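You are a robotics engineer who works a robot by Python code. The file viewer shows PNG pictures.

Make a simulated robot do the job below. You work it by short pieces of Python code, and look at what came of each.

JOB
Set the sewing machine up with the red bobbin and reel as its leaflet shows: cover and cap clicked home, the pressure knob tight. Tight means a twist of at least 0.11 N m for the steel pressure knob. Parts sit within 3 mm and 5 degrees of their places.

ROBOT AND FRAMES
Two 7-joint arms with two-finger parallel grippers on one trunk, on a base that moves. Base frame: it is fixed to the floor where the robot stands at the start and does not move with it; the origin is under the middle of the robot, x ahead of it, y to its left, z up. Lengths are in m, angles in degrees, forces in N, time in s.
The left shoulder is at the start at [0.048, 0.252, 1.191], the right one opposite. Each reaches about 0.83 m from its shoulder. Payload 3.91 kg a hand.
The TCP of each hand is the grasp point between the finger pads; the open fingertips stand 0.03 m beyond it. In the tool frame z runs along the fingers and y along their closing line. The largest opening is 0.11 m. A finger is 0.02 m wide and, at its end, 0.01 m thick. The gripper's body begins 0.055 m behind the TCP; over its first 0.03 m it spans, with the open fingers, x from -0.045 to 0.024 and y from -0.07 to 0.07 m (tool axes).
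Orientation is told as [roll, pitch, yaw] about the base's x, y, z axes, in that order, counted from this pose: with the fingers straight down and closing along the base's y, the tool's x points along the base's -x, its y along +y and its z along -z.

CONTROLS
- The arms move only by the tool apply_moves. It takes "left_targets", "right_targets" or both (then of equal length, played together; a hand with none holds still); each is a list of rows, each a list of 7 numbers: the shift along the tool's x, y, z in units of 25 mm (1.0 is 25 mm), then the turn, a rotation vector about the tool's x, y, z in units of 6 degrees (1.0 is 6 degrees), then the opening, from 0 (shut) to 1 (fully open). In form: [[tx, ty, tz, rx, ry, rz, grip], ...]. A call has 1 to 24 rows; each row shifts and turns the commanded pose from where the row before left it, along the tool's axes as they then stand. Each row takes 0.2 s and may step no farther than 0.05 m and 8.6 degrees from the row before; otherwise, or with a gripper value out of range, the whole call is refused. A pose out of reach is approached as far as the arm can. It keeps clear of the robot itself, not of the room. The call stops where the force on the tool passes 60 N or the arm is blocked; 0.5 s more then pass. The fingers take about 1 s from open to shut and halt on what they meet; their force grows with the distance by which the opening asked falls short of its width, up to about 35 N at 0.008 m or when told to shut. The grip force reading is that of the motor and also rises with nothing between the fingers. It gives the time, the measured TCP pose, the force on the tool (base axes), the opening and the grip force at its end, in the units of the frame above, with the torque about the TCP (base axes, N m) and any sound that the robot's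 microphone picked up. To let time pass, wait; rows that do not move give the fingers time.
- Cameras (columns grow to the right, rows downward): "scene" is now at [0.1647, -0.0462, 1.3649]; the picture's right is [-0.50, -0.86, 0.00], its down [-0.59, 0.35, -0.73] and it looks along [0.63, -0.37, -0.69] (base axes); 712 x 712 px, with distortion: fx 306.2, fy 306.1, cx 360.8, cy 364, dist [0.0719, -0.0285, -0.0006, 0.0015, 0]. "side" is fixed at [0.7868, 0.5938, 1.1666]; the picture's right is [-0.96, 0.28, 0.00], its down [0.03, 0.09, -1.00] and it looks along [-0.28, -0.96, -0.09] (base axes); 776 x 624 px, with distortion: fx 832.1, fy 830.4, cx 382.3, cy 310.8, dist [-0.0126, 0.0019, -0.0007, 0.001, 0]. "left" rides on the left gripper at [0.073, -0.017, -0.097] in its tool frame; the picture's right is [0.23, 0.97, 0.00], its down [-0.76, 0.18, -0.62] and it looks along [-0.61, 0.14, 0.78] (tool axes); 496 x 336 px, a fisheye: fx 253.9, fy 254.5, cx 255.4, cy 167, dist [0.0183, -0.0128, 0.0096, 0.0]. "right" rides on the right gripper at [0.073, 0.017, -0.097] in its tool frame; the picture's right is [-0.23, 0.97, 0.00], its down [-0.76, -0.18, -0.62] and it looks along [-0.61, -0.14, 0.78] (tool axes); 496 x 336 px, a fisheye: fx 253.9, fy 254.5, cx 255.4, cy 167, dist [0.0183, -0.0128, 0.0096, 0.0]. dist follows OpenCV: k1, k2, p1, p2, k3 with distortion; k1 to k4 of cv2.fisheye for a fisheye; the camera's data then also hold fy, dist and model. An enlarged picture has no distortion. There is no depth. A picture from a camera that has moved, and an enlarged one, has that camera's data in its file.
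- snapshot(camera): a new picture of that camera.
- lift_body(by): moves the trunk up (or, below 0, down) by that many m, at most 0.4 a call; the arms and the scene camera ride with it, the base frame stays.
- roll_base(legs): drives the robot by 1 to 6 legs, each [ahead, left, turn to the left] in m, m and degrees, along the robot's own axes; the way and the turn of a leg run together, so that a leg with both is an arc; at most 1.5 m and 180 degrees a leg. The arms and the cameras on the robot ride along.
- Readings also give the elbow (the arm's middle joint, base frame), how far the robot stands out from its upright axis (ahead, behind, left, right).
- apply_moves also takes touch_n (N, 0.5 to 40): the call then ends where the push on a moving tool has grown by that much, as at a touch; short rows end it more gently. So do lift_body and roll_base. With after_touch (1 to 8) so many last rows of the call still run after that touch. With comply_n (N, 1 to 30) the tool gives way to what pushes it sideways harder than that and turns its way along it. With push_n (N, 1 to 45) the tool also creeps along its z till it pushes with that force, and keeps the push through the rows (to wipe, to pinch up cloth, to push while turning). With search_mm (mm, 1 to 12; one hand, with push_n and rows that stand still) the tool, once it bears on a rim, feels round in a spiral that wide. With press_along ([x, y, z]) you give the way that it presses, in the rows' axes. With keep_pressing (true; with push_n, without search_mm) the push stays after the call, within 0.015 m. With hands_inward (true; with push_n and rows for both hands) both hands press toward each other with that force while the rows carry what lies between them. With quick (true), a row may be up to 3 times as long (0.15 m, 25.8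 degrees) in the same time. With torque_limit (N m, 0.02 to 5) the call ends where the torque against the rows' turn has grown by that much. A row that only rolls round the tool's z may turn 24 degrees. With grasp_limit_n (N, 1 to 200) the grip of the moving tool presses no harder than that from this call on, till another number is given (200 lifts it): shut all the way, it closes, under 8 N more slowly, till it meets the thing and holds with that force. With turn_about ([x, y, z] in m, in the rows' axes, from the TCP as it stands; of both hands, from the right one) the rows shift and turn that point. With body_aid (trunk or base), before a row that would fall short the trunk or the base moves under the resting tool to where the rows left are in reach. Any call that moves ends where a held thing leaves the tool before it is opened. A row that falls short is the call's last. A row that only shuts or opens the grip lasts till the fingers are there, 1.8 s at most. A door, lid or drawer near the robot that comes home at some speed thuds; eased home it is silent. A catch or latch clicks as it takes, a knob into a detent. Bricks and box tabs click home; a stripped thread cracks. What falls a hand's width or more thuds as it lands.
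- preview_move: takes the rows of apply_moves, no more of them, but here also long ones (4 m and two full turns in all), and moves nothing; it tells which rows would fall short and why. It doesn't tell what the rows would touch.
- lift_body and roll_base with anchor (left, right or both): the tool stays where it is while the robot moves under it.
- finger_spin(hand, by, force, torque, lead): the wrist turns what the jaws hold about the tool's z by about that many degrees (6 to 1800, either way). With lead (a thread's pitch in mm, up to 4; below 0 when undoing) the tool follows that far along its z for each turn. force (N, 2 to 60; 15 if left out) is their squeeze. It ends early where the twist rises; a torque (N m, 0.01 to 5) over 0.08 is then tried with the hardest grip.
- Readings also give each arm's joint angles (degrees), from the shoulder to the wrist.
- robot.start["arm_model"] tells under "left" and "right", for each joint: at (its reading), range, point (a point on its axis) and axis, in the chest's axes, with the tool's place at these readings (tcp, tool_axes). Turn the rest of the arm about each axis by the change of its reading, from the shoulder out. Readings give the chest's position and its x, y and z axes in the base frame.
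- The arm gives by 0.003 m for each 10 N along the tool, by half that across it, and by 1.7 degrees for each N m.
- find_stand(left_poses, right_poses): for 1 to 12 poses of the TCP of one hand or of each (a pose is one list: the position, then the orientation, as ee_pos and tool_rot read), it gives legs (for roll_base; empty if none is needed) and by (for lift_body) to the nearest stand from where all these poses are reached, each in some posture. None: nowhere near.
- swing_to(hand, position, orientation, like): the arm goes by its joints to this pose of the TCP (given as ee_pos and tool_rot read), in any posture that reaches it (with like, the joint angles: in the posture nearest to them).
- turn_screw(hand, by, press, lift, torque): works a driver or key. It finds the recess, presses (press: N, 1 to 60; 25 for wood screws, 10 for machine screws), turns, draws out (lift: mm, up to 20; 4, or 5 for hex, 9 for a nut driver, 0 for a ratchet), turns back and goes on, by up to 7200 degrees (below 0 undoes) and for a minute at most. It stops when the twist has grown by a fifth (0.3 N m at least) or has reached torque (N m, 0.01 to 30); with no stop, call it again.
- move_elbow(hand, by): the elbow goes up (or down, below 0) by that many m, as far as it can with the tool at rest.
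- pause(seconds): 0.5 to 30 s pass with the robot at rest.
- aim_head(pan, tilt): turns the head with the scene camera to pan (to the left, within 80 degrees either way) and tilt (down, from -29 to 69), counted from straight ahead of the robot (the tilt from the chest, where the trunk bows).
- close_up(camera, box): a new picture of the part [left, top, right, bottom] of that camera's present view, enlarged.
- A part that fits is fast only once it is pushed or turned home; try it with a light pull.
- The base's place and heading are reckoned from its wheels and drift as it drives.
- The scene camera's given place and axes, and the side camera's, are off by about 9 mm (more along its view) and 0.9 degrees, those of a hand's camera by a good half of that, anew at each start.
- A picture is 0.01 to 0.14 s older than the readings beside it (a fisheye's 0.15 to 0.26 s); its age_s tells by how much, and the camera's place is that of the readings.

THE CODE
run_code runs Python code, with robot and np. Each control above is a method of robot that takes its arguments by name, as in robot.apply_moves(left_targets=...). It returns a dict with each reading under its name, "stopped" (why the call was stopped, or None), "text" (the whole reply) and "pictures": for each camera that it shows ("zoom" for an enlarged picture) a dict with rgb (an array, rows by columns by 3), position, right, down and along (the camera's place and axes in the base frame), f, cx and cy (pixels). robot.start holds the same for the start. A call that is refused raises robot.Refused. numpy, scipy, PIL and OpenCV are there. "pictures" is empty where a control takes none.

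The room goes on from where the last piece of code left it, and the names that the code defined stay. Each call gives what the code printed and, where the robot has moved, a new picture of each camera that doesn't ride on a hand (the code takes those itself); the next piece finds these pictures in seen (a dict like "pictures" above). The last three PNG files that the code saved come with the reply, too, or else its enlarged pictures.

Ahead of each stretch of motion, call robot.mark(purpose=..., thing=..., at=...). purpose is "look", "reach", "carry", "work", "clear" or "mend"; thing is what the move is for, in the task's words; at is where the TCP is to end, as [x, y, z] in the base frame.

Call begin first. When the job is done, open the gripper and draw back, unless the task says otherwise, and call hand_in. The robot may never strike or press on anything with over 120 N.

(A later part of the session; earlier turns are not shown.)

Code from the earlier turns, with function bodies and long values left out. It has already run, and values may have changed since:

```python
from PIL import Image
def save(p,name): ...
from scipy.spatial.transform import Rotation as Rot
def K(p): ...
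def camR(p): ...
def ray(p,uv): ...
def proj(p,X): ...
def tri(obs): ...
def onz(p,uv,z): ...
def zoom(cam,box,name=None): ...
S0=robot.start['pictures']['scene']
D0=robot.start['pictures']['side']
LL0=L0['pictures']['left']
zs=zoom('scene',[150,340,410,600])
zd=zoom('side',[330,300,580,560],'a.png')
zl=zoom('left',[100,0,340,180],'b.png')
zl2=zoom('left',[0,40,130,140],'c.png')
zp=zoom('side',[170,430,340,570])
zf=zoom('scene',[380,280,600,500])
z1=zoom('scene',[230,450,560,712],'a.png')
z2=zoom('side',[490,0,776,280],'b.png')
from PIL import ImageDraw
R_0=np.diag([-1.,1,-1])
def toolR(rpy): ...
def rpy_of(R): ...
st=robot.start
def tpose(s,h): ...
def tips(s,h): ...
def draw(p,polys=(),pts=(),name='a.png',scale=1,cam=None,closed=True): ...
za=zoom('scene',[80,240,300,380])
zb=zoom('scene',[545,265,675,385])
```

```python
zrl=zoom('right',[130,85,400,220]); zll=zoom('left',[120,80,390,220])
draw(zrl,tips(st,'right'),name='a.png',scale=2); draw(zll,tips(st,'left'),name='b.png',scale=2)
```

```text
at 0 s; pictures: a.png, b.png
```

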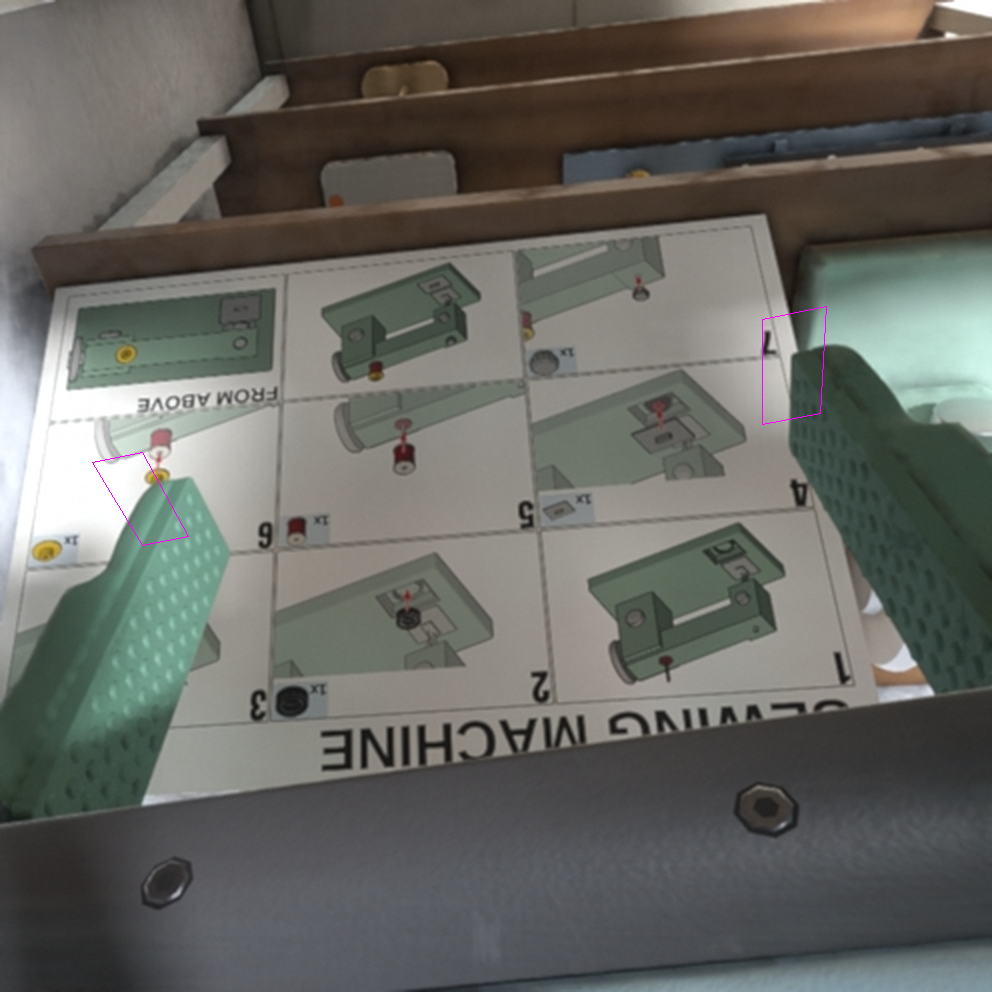

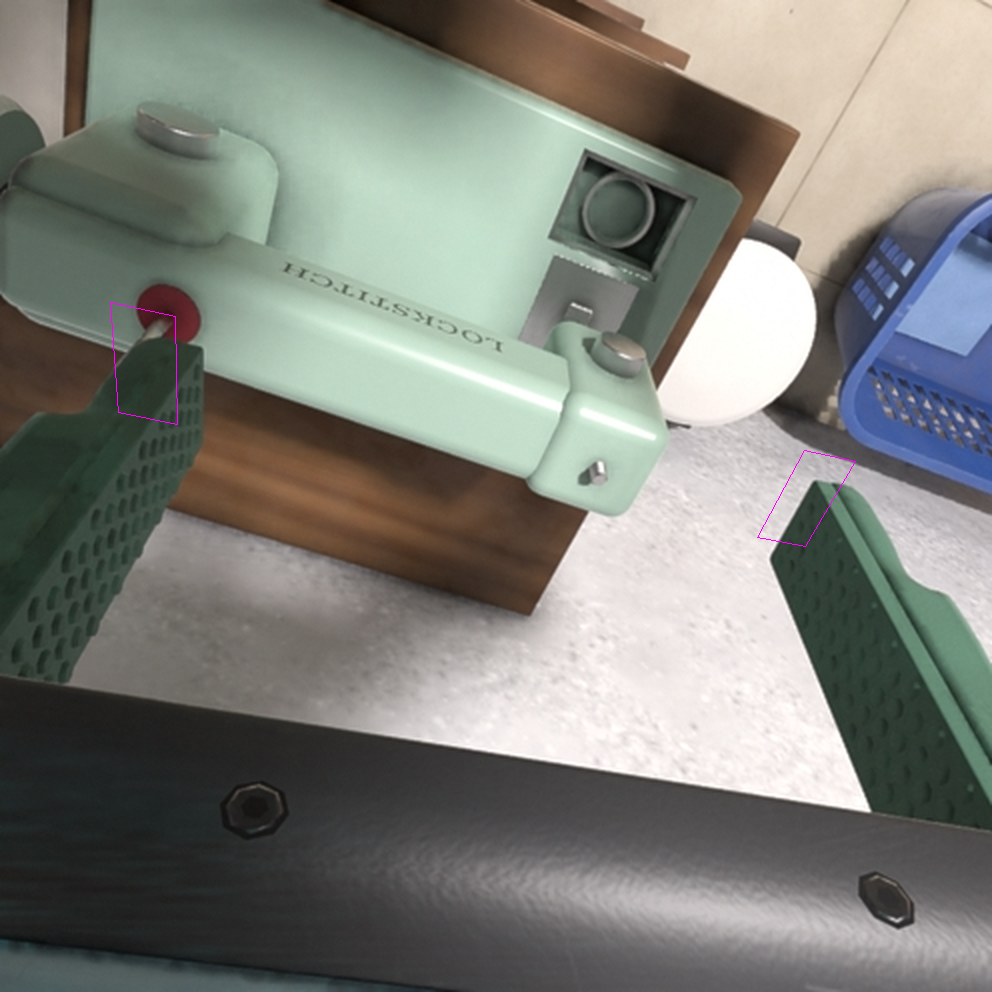

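```python
from scipy.optimize import least_squares
CAMS=['scene','side','left','right']
CAL={c:np.zeros(6) for c in CAMS}
def cor(p,c,cal=None):
    x=(cal or CAL)[c]; R=camR(p); R2=R@Rot.from_rotvec(x[3:]).as_matrix()
    q=dict(p); q['position']=p['position']+R@x[:3]; q['right'],q['down'],q['along']=R2.T; return q
h2=lambda u,v:((u+.5)/2-.5,(v+.5)/2-.5)
OBS=[]  # cam,pic,uv,target,sigma_px,epoch
def ob(c,p,uv,t,s=2.,e=0): OBS.append((c,p,np.array(uv,float),t,s,e))
def tp(s,h,sg,sx,out=0): 
    p,R=tpose(s,h); return ('tip',p,R,sg*(s[h+'_grip_width']/2+out*0.01),sx)
ob('scene',za,(123,494),tp(st,'left',1,1),3); ob('scene',za,(124,447),tp(st,'left',1,-1),3); ob('scene',za,(596,357),tp(st,'left',-1,1),3)
ob('scene',zb,(459,334),tp(st,'right',-1,-1),3); ob('scene',zb,(557,381),tp(st,'right',-1,1),3); ob('scene',zb,(100,522),tp(st,'right',1,-1,1),6); ob('scene',zb,(197,582),tp(st,'right',1,1,1),6)
for uv,t in [((427,393),tp(st,'left',1,-1)),((262,414),tp(st,'left',-1,-1)),((315,414),tp(st,'left',-1,1)),((183,576),tp(st,'right',-1,-1)),((216,576),tp(st,'right',-1,1)),((272,581),tp(st,'right',1,-1))]: ob('side',z2,uv,t,1.5)
for uv,t in [((191,477),(-1,1)),((231,553),(-1,-1)),((792,354),(1,1)),((790,451),(1,-1))]: ob('right',zrl,h2(*uv),tp(st,'right',*t),1)
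for uv,t in [((203,347),(-1,1)),((204,445),(-1,-1)),((815,480),(1,1)),((771,557),(1,-1))]: ob('left',zll,h2(*uv),tp(st,'left',*t),1)
ob('scene',zs,(460,50),'pintop');ob('side',zd,(324.5,150),'pintop')
ob('scene',zs,(468,120),'pinbase');ob('side',zd,(323.5,292),'pinbase');ob('left',zll,h2(169,313),'pinbase',1)
ob('scene',zs,(85,213),'studtop');ob('side',zd,(464,404),'studtop');ob('left',zll,h2(599,478),'studtop',1)
ob('scene',zs,(214,496),'ring');ob('left',zll,h2(618,210),'ring',1)
for n,a,b in [('knob',(562,402),(388,287)),('cap',(352,414),(387,325)),('teal',(245,251),(322,340)),('bob',(296,192),(187,276)),('mat1',(63,535),(427,377))]:
    ob('side',zp,a,n);ob('left',zl2,b,n,1.5)
ob('scene',zf,(36,168),'lTL');ob('side',zd,(241,108),'lTL');ob('left',zl2,(349,313),'lTL')
ob('scene',zf,(624,15),'lTR');ob('side',zd,(139,27),'lTR')
ob('scene',zf,(130,654),'lBL');ob('left',zl,(126,58),'lBL');ob('right',zrl,h2(765,214),'lBL',1)
ob('scene',zf,(643,437),'lBR');ob('right',zrl,h2(56,289),'lBR',1)
ob('scene',zf,(676,463),'tFR');ob('right',zrl,h2(32,248),'tFR',1.5)
ob('scene',zs,(73,707),'tFL',3);ob('left',zll,h2(800,132),'tFL',1)
ob('scene',zs,(89,165),'tBL');ob('left',zll,h2(531,615),'tBL',1)
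for n,a,b in [('wBL',(141,466),(654,281)),('wBR',(265,422),(549,238)),('wFR',(274,504),(586,149)),('wFL',(144,554),(698,198))]:
    ob('scene',zs,a,n);ob('left',zll,h2(*b),n,1)
PT={}; EP={0:np.zeros(3)}; TIP=np.array([0.01,0.03]); REF=0
def ep_map(X,e): # reference frame -> frame of epoch e
    c,s=np.cos(e[2]),np.sin(e[2]); return np.array([c*X[0]-s*X[1]+e[0],s*X[0]+c*X[1]+e[1],X[2]])
def BA(verbose=True,thr=2.):
    global TIP
    names=sorted({o[3] for o in OBS if isinstance(o[3],str)})
    for n in names:
        if n not in PT: PT[n]=tri([(cor(o[1],o[0]),o[2]) for o in OBS if isinstance(o[3],str) and o[3]==n])[0]
    eps=sorted({o[5] for o in OBS}-{REF})
    pre=[]
    for c,p,uv,t,s,e in OBS:
        R=camR(p); d=ray(p,uv)@R; pre.append((R,d/d[2]))
    def unpack(x):
        cal={c:x[6*i:6*i+6] for i,c in enumerate(CAMS)}; k=24; tip=x[k:k+2];k+=2
        E={REF:np.zeros(3)}
        for e in eps: E[e]=x[k:k+3];k+=3
        return cal,tip,E,{n:x[k+3*i:k+3*i+3] for i,n in enumerate(names)}
    def f(x):
        cal,tip,E,P=unpack(x); r=[]; Rc={c:Rot.from_rotvec(cal[c][3:]).as_matrix() for c in CAMS}
        for (c,p,uv,t,s,e),(R,d) in zip(OBS,pre):
            if isinstance(t,str): X=ep_map(P[t],E[e])
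            else:
                X=t[1]+t[2]@np.array([t[4]*tip[0],t[3],tip[1]])
                if len(t)>5: X=ep_map(X,E[e])
            q=((X-p['position'])@R-cal[c][:3])@Rc[c]
            r+=list((q[:2]/q[2]-d[:2])*p['f']/s)
        for c in CAMS:
            k=1 if c in('scene','side') else .6
            r+=list(cal[c][:3]/(0.009*k))+list(cal[c][3:]/np.radians(.9*k))
        r+=[(tip[0]-.01)/.001,(tip[1]-.03)/.0003]
        for e in eps: r+=list(E[e]/[.02,.02,.03])
        return np.array(r)
    x0=np.concatenate([CAL[c] for c in CAMS]+[TIP]+[EP.get(e,np.zeros(3)) for e in eps]+[PT[n] for n in names])
    s=least_squares(f,x0,loss='soft_l1',f_scale=2,x_scale=.001)
    cal,TIP,E,P=unpack(s.x); CAL.update(cal); PT.update(P); EP.update(E)
    sd=np.sqrt(np.diag(np.linalg.inv(s.jac.T@s.jac))); sc,_,_,sP=unpack(sd)
    for c in CAMS: print(c,np.round(cal[c][:3]*1000,1),np.round(np.degrees(cal[c][3:]),2),'+-',np.round(sc[c][:3]*1000,1),np.round(np.degrees(sc[c][3:]),2))
    print('tip',TIP,'ep',E,'cost',s.cost)
    if verbose:
        for n in names: print(n,P[n],np.round(sP[n]*1000,1))
    for i,o in enumerate(OBS):
        rr=s.fun[2*i:2*i+2]
        if np.abs(rr).max()>thr: print('res',i,o[0],o[3] if isinstance(o[3],str) else 'tip',np.round(rr*o[4],1))
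BA()
```

```text
scene [-19.3   3.    2.5] [ 1.06 -0.78  0.39] +- [1.6 1.7 0.7] [0.32 0.18 0.1 ]
side [ 3.4 -3.3 -0. ] [-0.03 -0.27 -0.16] +- [3.  2.3 6.1] [0.1  0.13 0.32]
left [-1.6 -3.9 -3.4] [-0.   -0.55 -0.5 ] +- [0.7 0.8 0.6] [0.28 0.22 0.13]
right [-5.4 -3.6 -5.2] [ 0.1  -0.56 -0.19] +- [1.3 0.9 0.6] [0.33 0.42 0.19]
tip [0.0096 0.03  ] ep {0: array([0., 0., 0.])} cost 27.732194425900573
bob [ 0.6614 -0.6714  0.7986] [2.4 4.9 3.6]
cap [ 0.6698 -0.4311  0.8037] [2.6 3.6 3.5]
knob [ 0.6128 -0.4139  0.8076] [2.4 3.4 3.3]
lBL [ 0.3754 -0.2621  0.7835] [2.3 1.9 4.7]
lBR [ 0.3204 -0.6745  0.7885] [2.7 8.1 8.3]
lTL [ 0.5232 -0.2774  1.0458] [1.4 1.5 1.7]
lTR [ 0.4692 -0.6961  1.0433] [1.4 3.2 2. ]
mat1 [ 0.7509 -0.4019  0.788 ] [3.1 3.9 3.9]
pinbase [ 0.5259 -0.1505  0.9881] [1.6 1.1 2. ]
pintop [ 0.5257 -0.1512  1.0452] [1.5 1.2 1.7]
ring [0.4815 0.0662 0.7996] [3.8 2.1 7.9]
studtop [0.5542 0.0586 1.0028] [1.9 1.2 2.2]
tBL [0.843  0.1033 0.7825] [17.4  4.6 17.2]
tFL [0.4166 0.1644 0.7786] [3.2 3.4 8.6]
tFR [ 0.296  -0.678   0.7838] [2.6 8.7 8.8]
teal [ 0.6934 -0.4989  0.8325] [2.6 3.9 3.4]
wBL [0.5131 0.099  0.8181] [4.2 2.5 7.9]
wBR [0.5031 0.025  0.817 ] [3.9 1.7 7.8]
wFL [0.4597 0.1071 0.8166] [3.4 2.4 7.2]
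wFR [0.4497 0.0334 0.8155] [3.1 1.6 7. ]
res 8 side tip [ 8.2 -1.9]
res 10 side tip [3.4 0.3]
at 0 s; pictures: none, as the robot has not moved
```

```python
zp1=zoom('side',[190,440,320,545],'a.png'); zh=zoom('side',[420,450,600,624],'b.png'); zw=zoom('scene',[165,430,285,550],'c.png')
print(zp1['f'],zh['f'],zw['f'])
```

```text
4942.6 2985.4 1857.3
at 0 s; pictures: a.png, b.png, c.png
```

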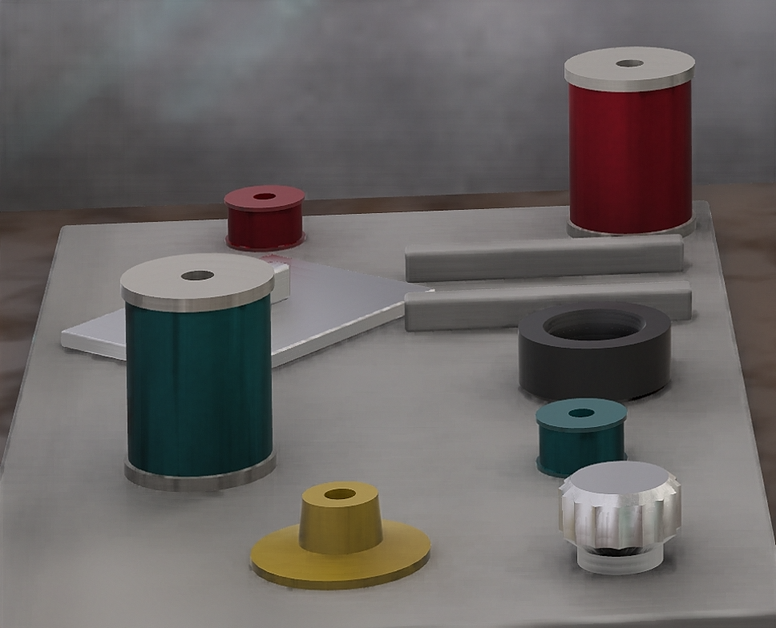

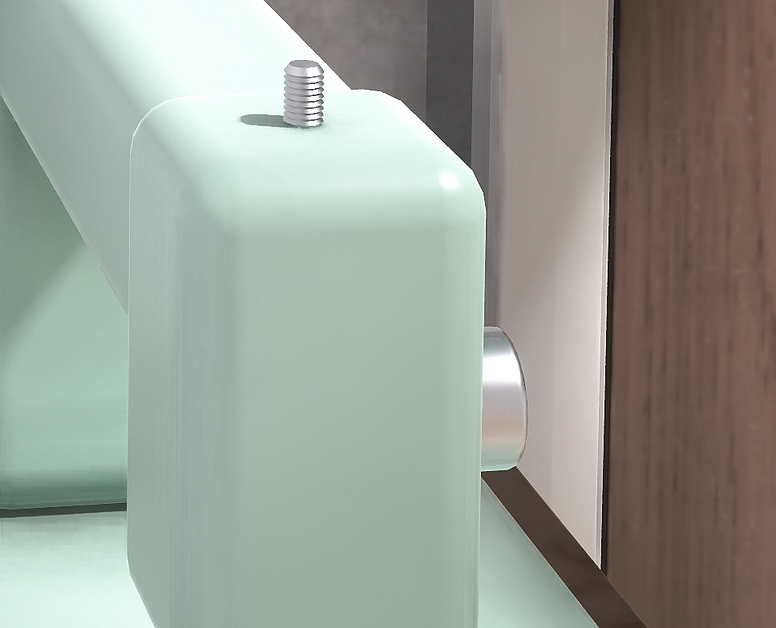

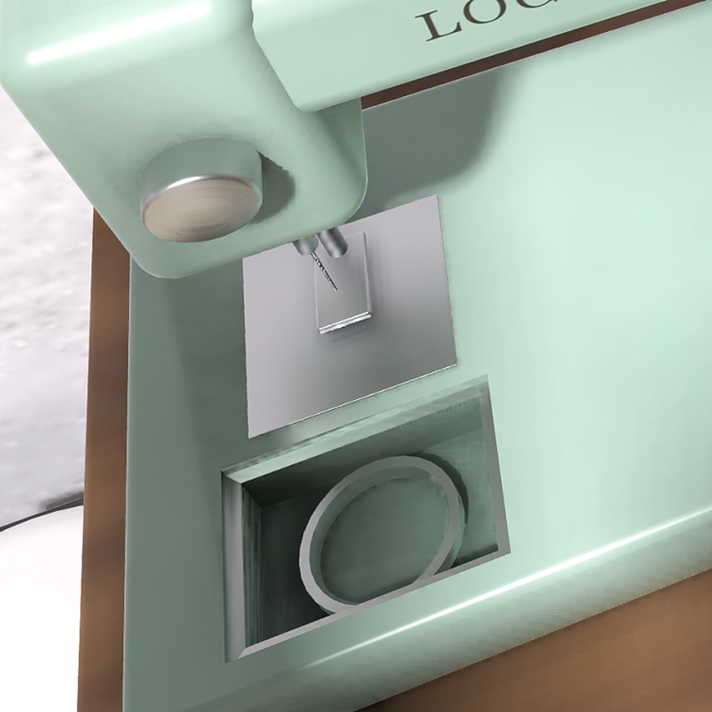

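```python
YAW=-7.6
def UV(X):
    a=np.radians(YAW); X=np.array(X); return np.stack([X[...,0]*np.cos(a)+X[...,1]*np.sin(a),-X[...,0]*np.sin(a)+X[...,1]*np.cos(a),X[...,2]],-1)
c=cor(zp1,'side'); zm=0.787
def size(c,X,px): return px*((X-c['position'])@c['along'])/c['f']
for n,bot,top,w in [('redreel',(631,229),(630,63),130),('teal',(201,468),(197,275),153),('bob',(266,239),(265,197),81),('case',(595,379),(595,323),153),('tealbob',(582,463),(582,413),91),('cap',(341,558),(340,494),181),('knob',(620,558),(620,478),123)]:
    B=onz(c,bot,zm); d=ray(c,top); t=np.linalg.norm((B-c['position'])[:2])/np.linalg.norm(d[:2]); T=c['position']+t*d
    print(n,B,UV(B),'h',round(T[2]-zm,4),'dia',round(size(c,B,w),4))
cv_=onz(c,[(61,346),(435,298),(230,385)],zm); print('cover',UV(cv_))
print('mat',UV(onz(c,[(63,226),(708,201)],zm)),UV(onz(cor(zp,'side'),[(63,535),(689,503)],zm)))
print('wall',UV(onz(cor(zp,'side'),[(88,206),(0,490)],0.781)),UV(onz(cor(D0,'side'),[(140,622)],0.781)))
print('leaflet base',UV(onz(cor(zd,'side'),[(76,411),(103,445),(150,592)],0.784)))
for n in PT: print(n,UV(PT[n]))
X,e=tri([(cor(zw,'scene'),(202,208)),(cor(zh,'side'),(513,398))]); print('dial',UV(X),e)
ch=cor(zh,'side')
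def onv(p,uv,v):
    d=UV(ray(p,uv)); o=UV(p['position']); return o+d*(v-o[1])/d[1]
print('head front',onv(ch,(485,220),0.15),onv(ch,(130,150),0.11), 'stud dia',size(ch,PT['studtop'],40), onv(ch,(304,124),.131),onv(ch,(304,64),.131))
print('pin dia',size(cor(zd,'side'),PT['pintop'],15))
cw=cor(zw,'scene'); print(UV(onz(cw,[(221,467),(488,375),(511,552),(225,663)],0.817)))
print(UV(onz(cw,[(300,555),(467,505),(395,456),(311,555),(449,510)],0.80)))
print('side wall', UV(onz(cor(z1,'scene'),[(585,278),(612,320),(567,285),(598,333)],0.0)))
print('floor edge', onz(cor(z1,'scene'),[(140,710),(270,600),(420,480)],0.0),onz(cor(z1,'scene'),[(140,710),(270,600),(420,480)],0.3))
```

```text
redreel [ 0.5684 -0.656   0.787 ] [ 0.6502 -0.575   0.787 ] h 0.0443 dia 0.034
teal [ 0.6928 -0.502   0.787 ] [ 0.7531 -0.4059  0.787 ] h 0.0445 dia 0.0344
bob [ 0.6612 -0.6724  0.787 ] [ 0.7443 -0.579   0.787 ] h 0.0112 dia 0.021
case [ 0.5974 -0.5393  0.787 ] [ 0.6634 -0.4555  0.787 ] h 0.0136 dia 0.0363
tealbob [ 0.6098 -0.4824  0.787 ] [ 0.6683 -0.3976  0.787 ] h 0.0116 dia 0.0205
cap [ 0.669  -0.4374  0.787 ] [ 0.721  -0.3451  0.787 ] h 0.0141 dia 0.0387
knob [ 0.6116 -0.4216  0.787 ] [ 0.662 -0.337  0.787] h 0.0176 dia 0.0263
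cover [[ 0.7906 -0.4976  0.787 ]
 [ 0.701  -0.5232  0.787 ]
 [ 0.749  -0.4628  0.787 ]]
mat [[ 0.7973 -0.5978  0.787 ]
 [ 0.6288 -0.5976  0.787 ]] [[ 0.7977 -0.3016  0.787 ]
 [ 0.6285 -0.3017  0.787 ]]
wall [[ 0.8196 -0.631   0.781 ]
 [ 0.8201 -0.3539  0.781 ]] [[ 0.8232 -0.1271  0.781 ]]
leaflet base [[ 0.6001 -0.6238  0.784 ]
 [ 0.5888 -0.5461  0.784 ]
 [ 0.587  -0.2952  0.784 ]]
bob [ 0.7444 -0.578   0.7986]
cap [ 0.7209 -0.3387  0.8037]
knob [ 0.6621 -0.3292  0.8076]
lBL [ 0.4068 -0.2101  0.7835]
lBR [ 0.4068 -0.6262  0.7885]
lTL [ 0.5553 -0.2058  1.0458]
lTR [ 0.5571 -0.6279  1.0433]
mat1 [ 0.7975 -0.2991  0.788 ]
pinbase [ 0.5412 -0.0796  0.9881]
pintop [ 0.541  -0.0803  1.0452]
ring [0.4685 0.1293 0.7996]
studtop [0.5416 0.1314 1.0028]
tBL [0.8219 0.2138 0.7825]
tFL [0.3912 0.218  0.7786]
tFR [ 0.3831 -0.6329  0.7838]
teal [ 0.7533 -0.4028  0.8325]
wBL [0.4955 0.166  0.8181]
wBR [0.4954 0.0913 0.817 ]
wFL [0.4415 0.1669 0.8166]
wFR [0.4413 0.0925 0.8155]
dial [0.4986 0.1326 0.933 ] [1.3 1.3]
head front [0.51   0.15   0.9757] [0.5719 0.11   0.9797] stud dia 0.007922967242394626 [0.5412 0.131  0.9903] [0.5414 0.131  1.0025]
pin dia 0.005958779064601795
[[0.4969 0.1665 0.817 ]
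 [0.4949 0.091  0.817 ]
 [0.4402 0.0916 0.817 ]
 [0.4407 0.1671 0.817 ]]
[[0.4711 0.1514 0.8   ]
 [0.467  0.1048 0.8   ]
 [0.4901 0.1232 0.8   ]
 [0.4699 0.1485 0.8   ]
 [0.4676 0.1099 0.8   ]]
side wall [[ 0.3855 -0.6647  0.    ]
 [ 0.3134 -0.6624  0.    ]
 [ 0.3886 -0.6267  0.    ]
 [ 0.3069 -0.626   0.    ]]
floor edge [[ 0.2219  0.1807  0.    ]
 [ 0.2243 -0.012   0.    ]
 [ 0.2212 -0.2724  0.    ]] [[ 0.2114  0.1344  0.3   ]
 [ 0.2133 -0.0159  0.3   ]
 [ 0.2108 -0.2188  0.3   ]]
at 0 s; pictures: none, as the robot has not moved
```

```python
def XY(U):
    a=np.radians(-YAW); X=np.array(U,float); return np.stack([X[...,0]*np.cos(a)+X[...,1]*np.sin(a),-X[...,0]*np.sin(a)+X[...,1]*np.cos(a),X[...,2]],-1)
AM=robot.start['arm_model']
def rod(a,t):
    Kx=np.array([[0,-a[2],a[1]],[a[2],0,-a[0]],[-a[1],a[0],0]]); return np.eye(3)+np.sin(t)*Kx+(1-np.cos(t))*Kx@Kx
MOD={}
for h in AM:
    m=AM[h]; ax=np.array(m['axis']); ax/=np.linalg.norm(ax,axis=1,keepdims=True)
    MOD[h]=(np.array(m['at']),np.array(m['point']),ax,np.array(m['tcp']),np.array(m['tool_axes']).T,np.array(m['range']))
def fk(h,q,chest):
    at,P,A,tcp,TA,_=MOD[h]; R=chest[1].copy(); t=chest[0].copy(); pts=[];axs=[]
    for i in range(7):
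        pts.append(R@P[i]+t); axs.append(R@A[i])
        Ri=rod(A[i],np.radians(q[i]-at[i])); t=t+R@(P[i]-Ri@P[i]); R=R@Ri
    return R@tcp+t,R@TA,np.array(pts),np.array(axs)
def chest_of(s): return np.array(s['chest position'],float),np.array(s['chest axes'],float).T
for h in('left','right'):
    o=fk(h,st[h+'_joint angles'],chest_of(st)); print(o[0],rpy_of(o[1]),o[2])
    o=fk(h,np.zeros(7),(np.zeros(3),np.eye(3))); print(o)
r=robot.preview_move(right_targets=[[-4,0,0,0,0,0,1]]); print(r)
zc=zoom('scene',[400,0,712,320],'a.png'); zdoor=zoom('side',[480,200,776,624],'b.png'); zr=zoom('right',[0,0,200,200],'c.png')
```

```text
[ 0.4323 -0.0154  1.2417] [-0.0393 -0.0203  0.0578] [[ 0.048   0.1826  1.1906]
 [ 0.048   0.2526  1.1906]
 [ 0.1359  0.266   1.2359]
 [ 0.3431  0.2677  1.3467]
 [ 0.3891  0.1831  1.3825]
 [ 0.4322 -0.0152  1.4318]
 [ 0.4322 -0.0154  1.3768]]
(array([ 0.0199,  0.2522, -0.83  ]), array([[-1.    ,  0.0001,  0.0001],
       [ 0.0001,  1.    ,  0.0001],
       [-0.0001, -0.    , -1.    ]]), array([[ 0.02  ,  0.182 ,  0.    ],
       [ 0.02  ,  0.252 ,  0.    ],
       [ 0.0199,  0.252 , -0.0998],
       [ 0.0499,  0.2521, -0.3328],
       [ 0.0199,  0.2521, -0.4311],
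       [ 0.0199,  0.2522, -0.6399],
       [ 0.0198,  0.2521, -0.695 ]]), array([[ 0.    , -1.    ,  0.    ],
       [ 1.    ,  0.    , -0.0001],
       [ 0.0001, -0.0001,  1.    ],
       [-0.    , -1.    , -0.0002],
       [ 0.    , -0.0002,  1.    ],
       [ 0.    , -1.    , -0.0001],
       [-0.0001, -0.0001,  1.    ]]))
[ 0.2826 -0.4105  1.1662] [ 0.0295 -0.1163  0.0197] [[ 0.048  -0.1814  1.1906]
 [ 0.048  -0.2514  1.1906]
 [ 0.0219 -0.3156  1.2625]
 [-0.0097 -0.4712  1.4356]
 [ 0.0922 -0.4644  1.4238]
 [ 0.2823 -0.4106  1.3561]
 [ 0.2824 -0.4105  1.3011]]
(array([ 0.02  , -0.2521, -0.83  ]), array([[-1.    ,  0.0003,  0.0002],
       [ 0.0004,  1.    , -0.    ],
       [-0.0002, -0.    , -1.    ]]), array([[ 0.02  , -0.182 ,  0.    ],
       [ 0.02  , -0.252 ,  0.    ],
       [ 0.0199, -0.252 , -0.0998],
       [ 0.05  , -0.2521, -0.3328],
       [ 0.02  , -0.252 , -0.4311],
       [ 0.02  , -0.252 , -0.64  ],
       [ 0.02  , -0.252 , -0.695 ]]), array([[ 0.    , -1.    ,  0.    ],
       [-1.    ,  0.    , -0.    ],
       [ 0.    ,  0.0001, -1.    ],
       [-0.0001, -1.    , -0.    ],
       [ 0.0001,  0.    , -1.    ],
       [-0.0003, -1.    , -0.    ],
       [ 0.0002, -0.    , -1.    ]]))
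{'stopped': None, 'text': 'every row is in reach', 'every row is in reach': '', 'pictures': {}}
at 0 s; pictures: scene, side, a.png, b.png, c.png
```

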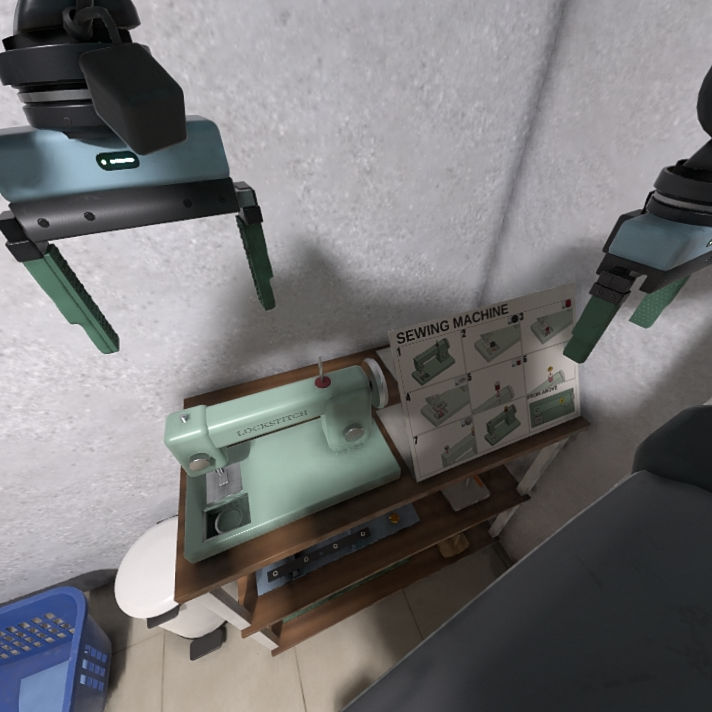

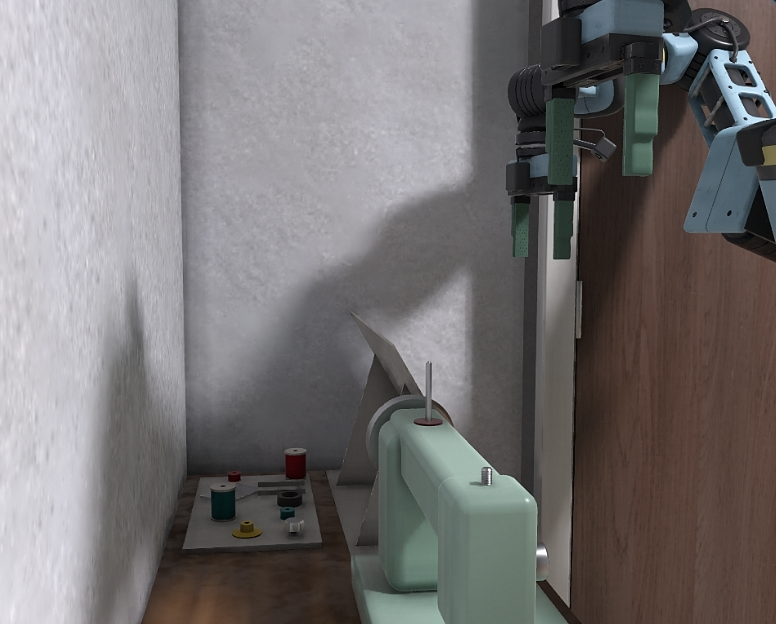

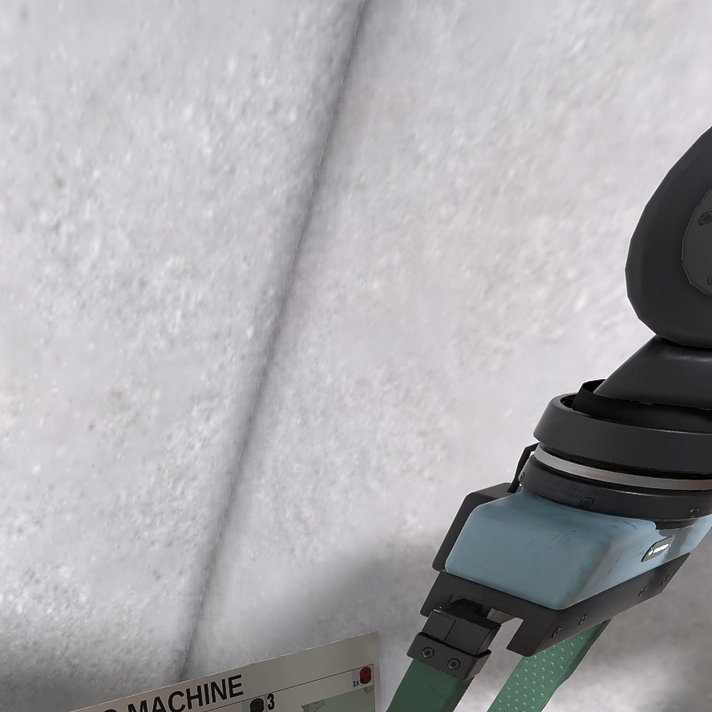

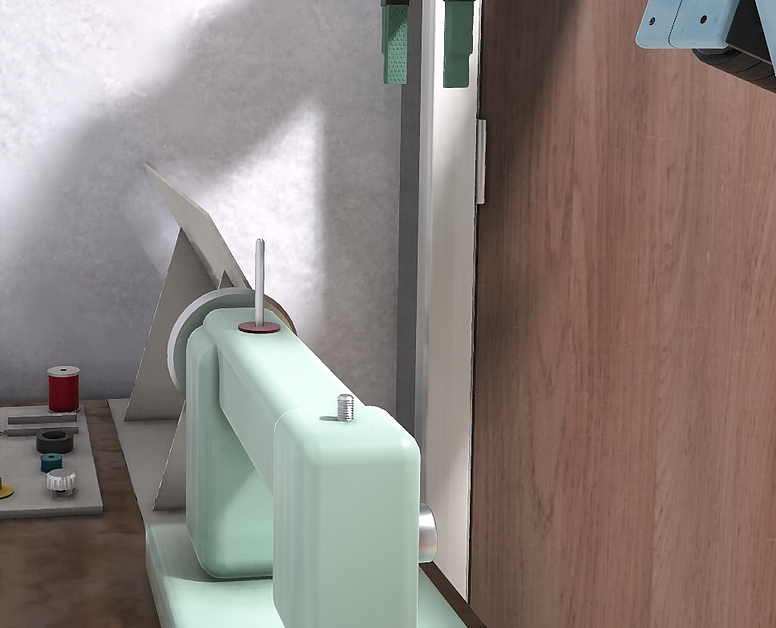

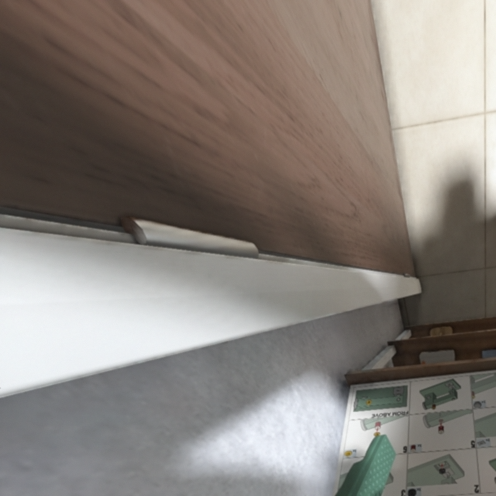

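```python
cr=cor(zr,'right')
print('door foot',UV(onz(cr,[(369,0),(412,272),(421,293),(404,330)],0.0)))
print('hinge',[(UV(a),e) for a,e in [tri([(cr,(137,232)),(cor(zdoor,'side'),(481,120))]),tri([(cr,(256,249)),(cor(zdoor,'side'),(480,204))])]])
def bearing_x(o1,d1,o2,d2):
    t=np.linalg.solve(np.array([d1[:2],-d2[:2]]).T,(o2-o1)[:2]); return o1+t[0]*d1
cs=cor(zc,'scene'); cd=cor(D0,'side')
for a in [(365,0),(187,675)]:
    print('corner',UV(bearing_x(cs['position'],ray(cs,a),cd['position'],ray(cd,(186,400)))))
zr2=zoom('right',[200,0,496,120],'a.png'); zl3=zoom('left',[150,0,496,100],'b.png'); zr3=zoom('right',[0,0,496,60],'c.png')
```

```text
door foot [[-0.4009 -0.5545  0.    ]
 [ 0.1853 -0.5637  0.    ]
 [ 0.2643 -0.538   0.    ]
 [ 0.407  -0.6567  0.    ]]
hinge [(array([ 0.2104, -0.5456,  1.0935]), array([0.4, 0.4])), (array([ 0.2095, -0.5431,  1.0042]), array([0.2, 0.2]))]
corner [ 0.8221 -0.6575  1.4763]
corner [ 0.8236 -0.6742  0.8346]
at 0 s; pictures: a.png, b.png, c.png
```

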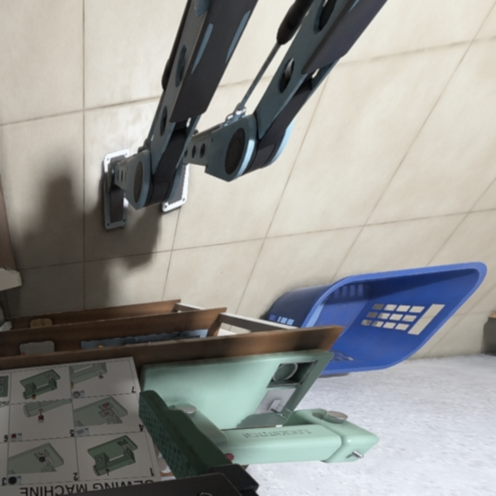

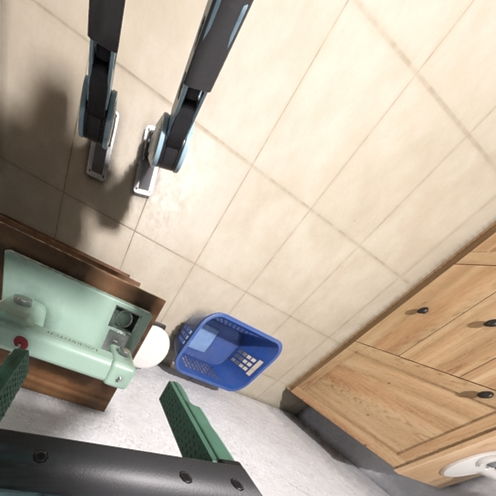

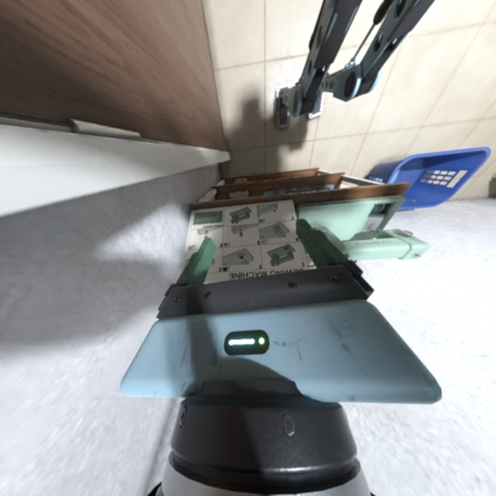

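```python
a=cor(zr2,'right'); b=cor(zl3,'left')
print('knees',tri([(a,(150,208)),(b,(93,142))]),tri([(a,(238,178)),(b,(168,171))]))
print('feet',onz(a,[(105,229),(125,227),(163,211),(186,204),(103,153)],0.01),onz(b,[(86,175),(103,181),(134,191),(151,197)],0.01))
def Rx(t): return rod([1,0,0],np.radians(t))
def Ry(t): return rod([0,1,0],np.radians(t))
def Rz(t): return rod([0,0,1],np.radians(t))
UA=np.array([.03,0,-.3328]); FA=np.array([-.03,0,-.3072]); SH=np.array([.02,-.252,0]); RNG=MOD['right'][5]
_q4=np.linspace(11,170,600); _d=np.array([np.linalg.norm(UA+Ry(-t)@FA) for t in _q4])
PSI=np.arange(-180,180,6.)
def ikall(p,R,chest,psi=PSI):
    # right arm, psi=0: elbow up
    W=chest[1].T@(p-0.19*R[:,2]-chest[0])-SH; Rt=chest[1].T@R; d=np.linalg.norm(W)
    if d>=_d[0] or d<=_d[-1]: return np.zeros((0,7)),np.zeros(0)
    q4=np.interp(-d,-_d,_q4); w0=(UA+Ry(-q4)@FA)/d; e0=UA-w0*(UA@w0); e0/=np.linalg.norm(e0)
    w=W/d; up=chest[1][2]; e=up-w*(up@w); e/=np.linalg.norm(e)
    B=np.stack([w,e,np.cross(w,e)],1)@np.stack([w0,e0,np.cross(w0,e0)],1).T
    Rs=Rot.from_rotvec(np.radians(psi)[:,None]*w)*Rot.from_matrix(B)
    s=-Rs.as_euler('YXZ',degrees=True)
    wr=-((Rs*Rot.from_matrix(Ry(-q4))).inv()*Rot.from_matrix(Rt@R_0.T)).as_euler('ZYZ',degrees=True)
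    out=[];ps=[]
    for sb in (s,np.c_[s[:,0]+180,180-s[:,1],s[:,2]+180]):
        for wb in (wr,np.c_[wr[:,0]+180,-wr[:,1],wr[:,2]+180]):
            q=(np.c_[sb,np.full(len(s),q4),wb]+180)%360-180
            ok=((q>=RNG[:,0])&(q<=RNG[:,1])).all(1); out.append(q[ok]); ps.append(psi[ok])
    return np.concatenate(out),np.concatenate(ps)
q,ps=ikall(*tpose(st,'right'),chest_of(st)); i=np.abs(q-st['right_joint angles']).sum(1).argmin(); print(q[i],ps[i])
CH0=(np.array([0.0306,0.001,1.1977]),chest_of(st)[1])
def chestUV(u,v,h): return Rz(h)@CH0[0]+[u,v,0],Rz(h)@CH0[1]
def box(P,lo,hi):
    lo=np.array(lo);hi=np.array(hi); q=np.abs(P-(lo+hi)/2)-(hi-lo)/2
    return np.linalg.norm(np.maximum(q,0),axis=-1)+np.minimum(q.max(-1),0)
_l=np.array([.556-.407,0,1.045-.784]); _L=np.linalg.norm(_l); _l/=_L; _n=np.array([_l[2],0,-_l[0]])
BOX={'back':([.823,-2,0],[2,2,3]),'side':([-2,-2,0],[2,-.66,3]),'door':([-2,-2,0],[.2,-.557,3]),'frame':([.195,-2,0],[.28,-.538,3]),
 'arm':([.508,-.17,.87],[.574,.162,.992]),'pillar':([.49,-.17,.8],[.585,-.08,.98]),'wheel':([.49,-.2,.9],[.59,-.165,1.0]),'dial':([.497,.117,.918],[.52,.147,.948]),
 'pin':([.538,-.083,.99],[.544,-.077,1.046]),'teal':([.736,-.423,.78],[.77,-.388,.833])}
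def sdf(P):
    o={k:box(P,*b) for k,b in BOX.items()}
    Q=P-[.407,0,.784]; Q=np.stack([Q@_l,Q[...,1],Q@_n],-1)
    o['leaflet']=box(Q,[0,-.63,0],[_L,-.205,.004])
    for nm,v in(('strut1',-.546),('strut2',-.295)):
        o[nm]=np.min([box(P,[.41+.57*(z-.78),v-.003,.78],[.59-.3*(z-.82),v+.003,z]) for z in (.82,.86,.9,.94,.98)],0)
    return o
def seg(a,b,r,n): return np.c_[np.linspace(a,b,n),np.full(n,r)]
def handpts(w=0.05):
    P=[[x,y,z,0] for x in(-.025,.025) for y in np.linspace(-.07,.07,5) for z in(-.055,-.085,-.11)]
    P+=[[-.046,y,z,0] for y in(-.025,.025) for z in(-.055,-.08,-.1)]
    P+=[[.081,.019,-.106,.023],[.05,.012,-.12,.012],[0,0,-.125,.04],[0,0,-.15,.04]]
    P+=[[x,s*(w/2+t),z,0] for s in(1,-1) for x,t,z in[(-.01,.01,.03),(.01,.01,.03),(-.012,.015,-.01),(.012,.015,-.01),(-.013,.015,-.05),(.013,.015,-.05)]]
    return np.array(P)
def armpts(q,chest,w=0.05,h='right'):
    p,R,J,A=fk(h,q,chest); H=handpts(w); H[:,:3]=H[:,:3]@R.T+p
    parts={'upper':seg(J[1],J[3],.06,6),'shoulder':np.r_[J[1],.08][None],'elbow':np.r_[J[3],.072][None],'fore':seg(J[4],J[5],.047,8),'hand':H}
    return parts
def clear(parts,skip=()):
    nm=[k for k,P in parts.items() if k not in skip for _ in P]; P=np.concatenate([P for k,P in parts.items() if k not in skip])
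    best=(9,'','')
    for k,d in sdf(P[:,:3]).items():
        if k in skip: continue
        d=d-P[:,3]; i=d.argmin()
        if d[i]<best[0]: best=(round(float(d[i]),4),nm[i],k)
    return best
def ori(yaw,tilt): return Rz(yaw)@Ry(-tilt)@R_0   # tilt: fingers lean away along yaw direction
def pose_tip(tip,yaw,tilt,back=0.03):
    R=ori(yaw,tilt); return np.array(tip)-back*R[:,2],R
def handclear(p,R,w=.05,skip=()):
    H=handpts(w); H=np.r_[H,[[0,0,-.19,.05]]]; H[:,:3]=H[:,:3]@R.T+p; return clear({'hand':H},skip)
for t in (0,8,10,12,15,20):
    print('tilt',t,'well',handclear(*pose_tip([.468,.129,.803],0,t)),handclear(*pose_tip([.468,.129,.835],0,t)))
for n,tip,w in [('case',[.6634,-.4555,.794],.055),('bob',[.744,-.579,.794],.04),('cover',[.746,-.51,.793],.04),('reel',[.65,-.575,.812],.055),('cap',[.721,-.343,.792],.04),('knob',[.662,-.335,.795],.045)]:
  for t in ((15,) if n in('case','bob','cover') else (0,)):
    print(n,t,[(y,handclear(*pose_tip(tip,y,t),w)[0]) for y in range(-120,121,20)])
```

```text
knees (array([ 0.1145, -0.115 ,  0.4275]), array([1.6, 1.6])) (array([0.1038, 0.1368, 0.3692]), array([5.3, 5.3]))
feet [[ 0.0909 -0.1579  0.01  ]
 [ 0.1046 -0.0752  0.01  ]
 [ 0.094   0.0767  0.01  ]
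 [ 0.0956  0.1648  0.01  ]
 [-0.108  -0.1493  0.01  ]] [[ 0.1005 -0.1625  0.01  ]
 [ 0.1006 -0.0807  0.01  ]
 [ 0.0977  0.0728  0.01  ]
 [ 0.0977  0.1604  0.01  ]]
[ 41.5349 137.4595 -14.089  129.4342 133.0066 -73.0434  17.7073] 54.0
tilt 0 well (-0.0093, 'hand', 'dial') (-0.006, 'hand', 'arm')
tilt 8 well (0.0063, 'hand', 'arm') (0.0063, 'hand', 'arm')
tilt 10 well (0.0075, 'hand', 'dial') (0.007, 'hand', 'dial')
tilt 12 well (0.0098, 'hand', 'dial') (0.0072, 'hand', 'dial')
tilt 15 well (0.0148, 'hand', 'dial') (0.0096, 'hand', 'dial')
tilt 20 well (0.0244, 'hand', 'dial') (0.0164, 'hand', 'dial')
case 15 [(-120, 0.0426), (-100, 0.0325), (-80, 0.0347), (-60, 0.0338), (-40, 0.0205), (-20, 0.0119), (0, 0.0089), (20, 0.0119), (40, 0.0065), (60, 0.0016), (80, 0.038), (100, 0.0392), (120, 0.0379)]
bob 15 [(-120, -0.0172), (-100, -0.0004), (-80, 0.0097), (-60, 0.0173), (-40, 0.026), (-20, 0.0145), (0, 0.011), (20, -0.0054), (40, -0.0114), (60, -0.0307), (80, -0.0504), (100, -0.057), (120, -0.0497)]
cover 15 [(-120, -0.0192), (-100, -0.0024), (-80, 0.0077), (-60, 0.0153), (-40, 0.0304), (-20, 0.0373), (0, 0.0515), (20, 0.0451), (40, 0.0304), (60, 0.0153), (80, 0.0077), (100, -0.0024), (120, -0.0138)]
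reel 0 [(-120, 0.0167), (-100, 0.02), (-80, 0.0173), (-60, 0.0283), (-40, 0.0153), (-20, 0.0077), (0, -0.0046), (20, 0.0107), (40, 0.0153), (60, 0.0014), (80, -0.0145), (100, -0.0211), (120, -0.0176)]
cap 0 [(-120, 0.0171), (-100, 0.0271), (-80, 0.0287), (-60, 0.0289), (-40, 0.0302), (-20, 0.0176), (0, 0.0104), (20, 0.0162), (40, 0.0106), (60, 0.0171), (80, 0.0271), (100, 0.0287), (120, 0.0289)]
knob 0 [(-120, 0.0328), (-100, 0.0279), (-80, 0.0334), (-60, 0.0502), (-40, 0.0374), (-20, 0.0155), (0, 0.0094), (20, 0.0303), (40, 0.0282), (60, 0.0328), (80, 0.0279), (100, 0.0334), (120, 0.0452)]
at 0 s; pictures: none, as the robot has not moved
```

```python
import time
TL=18
TASK={'case':(pose_tip([.6634,-.4555,.794],-65,TL),.055),'bob':(pose_tip([.744,-.579,.794],-45,TL),.04),'cover':(pose_tip([.746,-.51,.793],-38,TL),.04),
 'reel':(pose_tip([.65,-.575,.812],-60,0),.055),'cap':(pose_tip([.721,-.343,.792],-50,0),.04),'knob':(pose_tip([.662,-.335,.795],-60,0),.045),
 'well':(pose_tip([.468,.129,.803],0,TL),.05),'stud':(pose_tip([.5416,.131,1.0],0,0),.04),'pin':(pose_tip([.541,-.08,1.07],0,0),.04),'over':(pose_tip([.6,-.3,1.09],-30,TL),.04)}
def margin(q): return np.minimum(q-RNG[:,0],RNG[:,1]-q).min(-1)
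def feas(name,ch,branch):
    (p,R),w=TASK[name]; q,ps=ikall(p,R,ch)
    if len(q)==0: return q,ps
    ok=(margin(q)>4)&((q[:,1]>96) if branch else (q[:,1]<84))&(q[:,5]<0 if branch else True)
    q=q[ok];ps=ps[ok]
    if len(q)==0: return q,ps
    S=ch[0]+ch[1]@SH; E=S+Rot.from_euler('YXZ',-q[:,:3],degrees=True).apply(UA)@ch[1].T; W=p-.19*R[:,2]
    P=np.stack([S+(E-S)*t for t in(0,.33,.66,1)]+[E+(W-E)*t for t in(.2,.4,.55,.7,.85)],1); rad=np.array([.08,.06,.06,.072]+[.05]*5)
    c=np.min([(d-rad).min(1) for d in sdf(P).values()],0)
    return q[c>.015],ps[c>.015]
t0=time.time(); res=[]
for branch in (1,0):
  for h in range(0,91,10):
    ch_,sh_=np.cos(np.radians(h)),np.sin(np.radians(h))
    umax=min(.325-.12*ch_-.17*sh_,.33+.05*ch_-.22*sh_); vmin=-.51+.28*sh_+.2*ch_
    for u in (umax,umax-.04):
      for v in np.arange(-.2,.06,.05):
        if v<vmin: continue
        ch=chestUV(u,v,h); n=[]
        for k in TASK:
            n.append(len(set(feas(k,ch,branch)[1])))
            if n[-1]==0: break
        if min(n)>0: res.append((min(n),branch,h,round(u,3),round(v,2),n))
print(time.time()-t0)
for r in sorted(res,key=lambda r:(-r[1],-r[0])): print(r)
```

```text
1.4905636310577393
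(5, 0, 30, np.float64(0.096), np.float64(-0.0), [8, 8, 10, 13, 10, 9, 8, 13, 5, 6])
(4, 0, 40, np.float64(0.084), np.float64(-0.05), [12, 13, 15, 12, 10, 12, 8, 12, 4, 13])
(3, 0, 10, np.float64(0.177), np.float64(-0.0), [4, 8, 8, 10, 10, 4, 5, 17, 10, 3])
(3, 0, 20, np.float64(0.154), np.float64(-0.1), [3, 8, 8, 12, 8, 3, 3, 17, 11, 3])
(3, 0, 30, np.float64(0.096), np.float64(0.05), [7, 5, 8, 8, 9, 10, 8, 12, 3, 13])
(2, 0, 0, np.float64(0.205), np.float64(0.05), [2, 6, 6, 8, 7, 2, 6, 16, 10, 2])
(2, 0, 20, np.float64(0.114), np.float64(0.05), [2, 4, 7, 6, 10, 7, 10, 14, 6, 4])
(2, 0, 40, np.float64(0.084), np.float64(-0.1), [12, 14, 16, 13, 9, 8, 8, 14, 6, 2])
(1, 0, 10, np.float64(0.177), np.float64(-0.05), [1, 8, 7, 10, 7, 1, 1, 15, 11, 4])
(1, 0, 20, np.float64(0.154), np.float64(-0.05), [4, 9, 8, 13, 10, 6, 5, 17, 9, 1])
(1, 0, 20, np.float64(0.154), np.float64(0.05), [9, 7, 9, 11, 11, 9, 10, 15, 6, 1])
(1, 0, 30, np.float64(0.096), np.float64(-0.15), [1, 9, 7, 17, 9, 5, 12, 17, 11, 2])
at 0 s; pictures: none, as the robot has not moved
```

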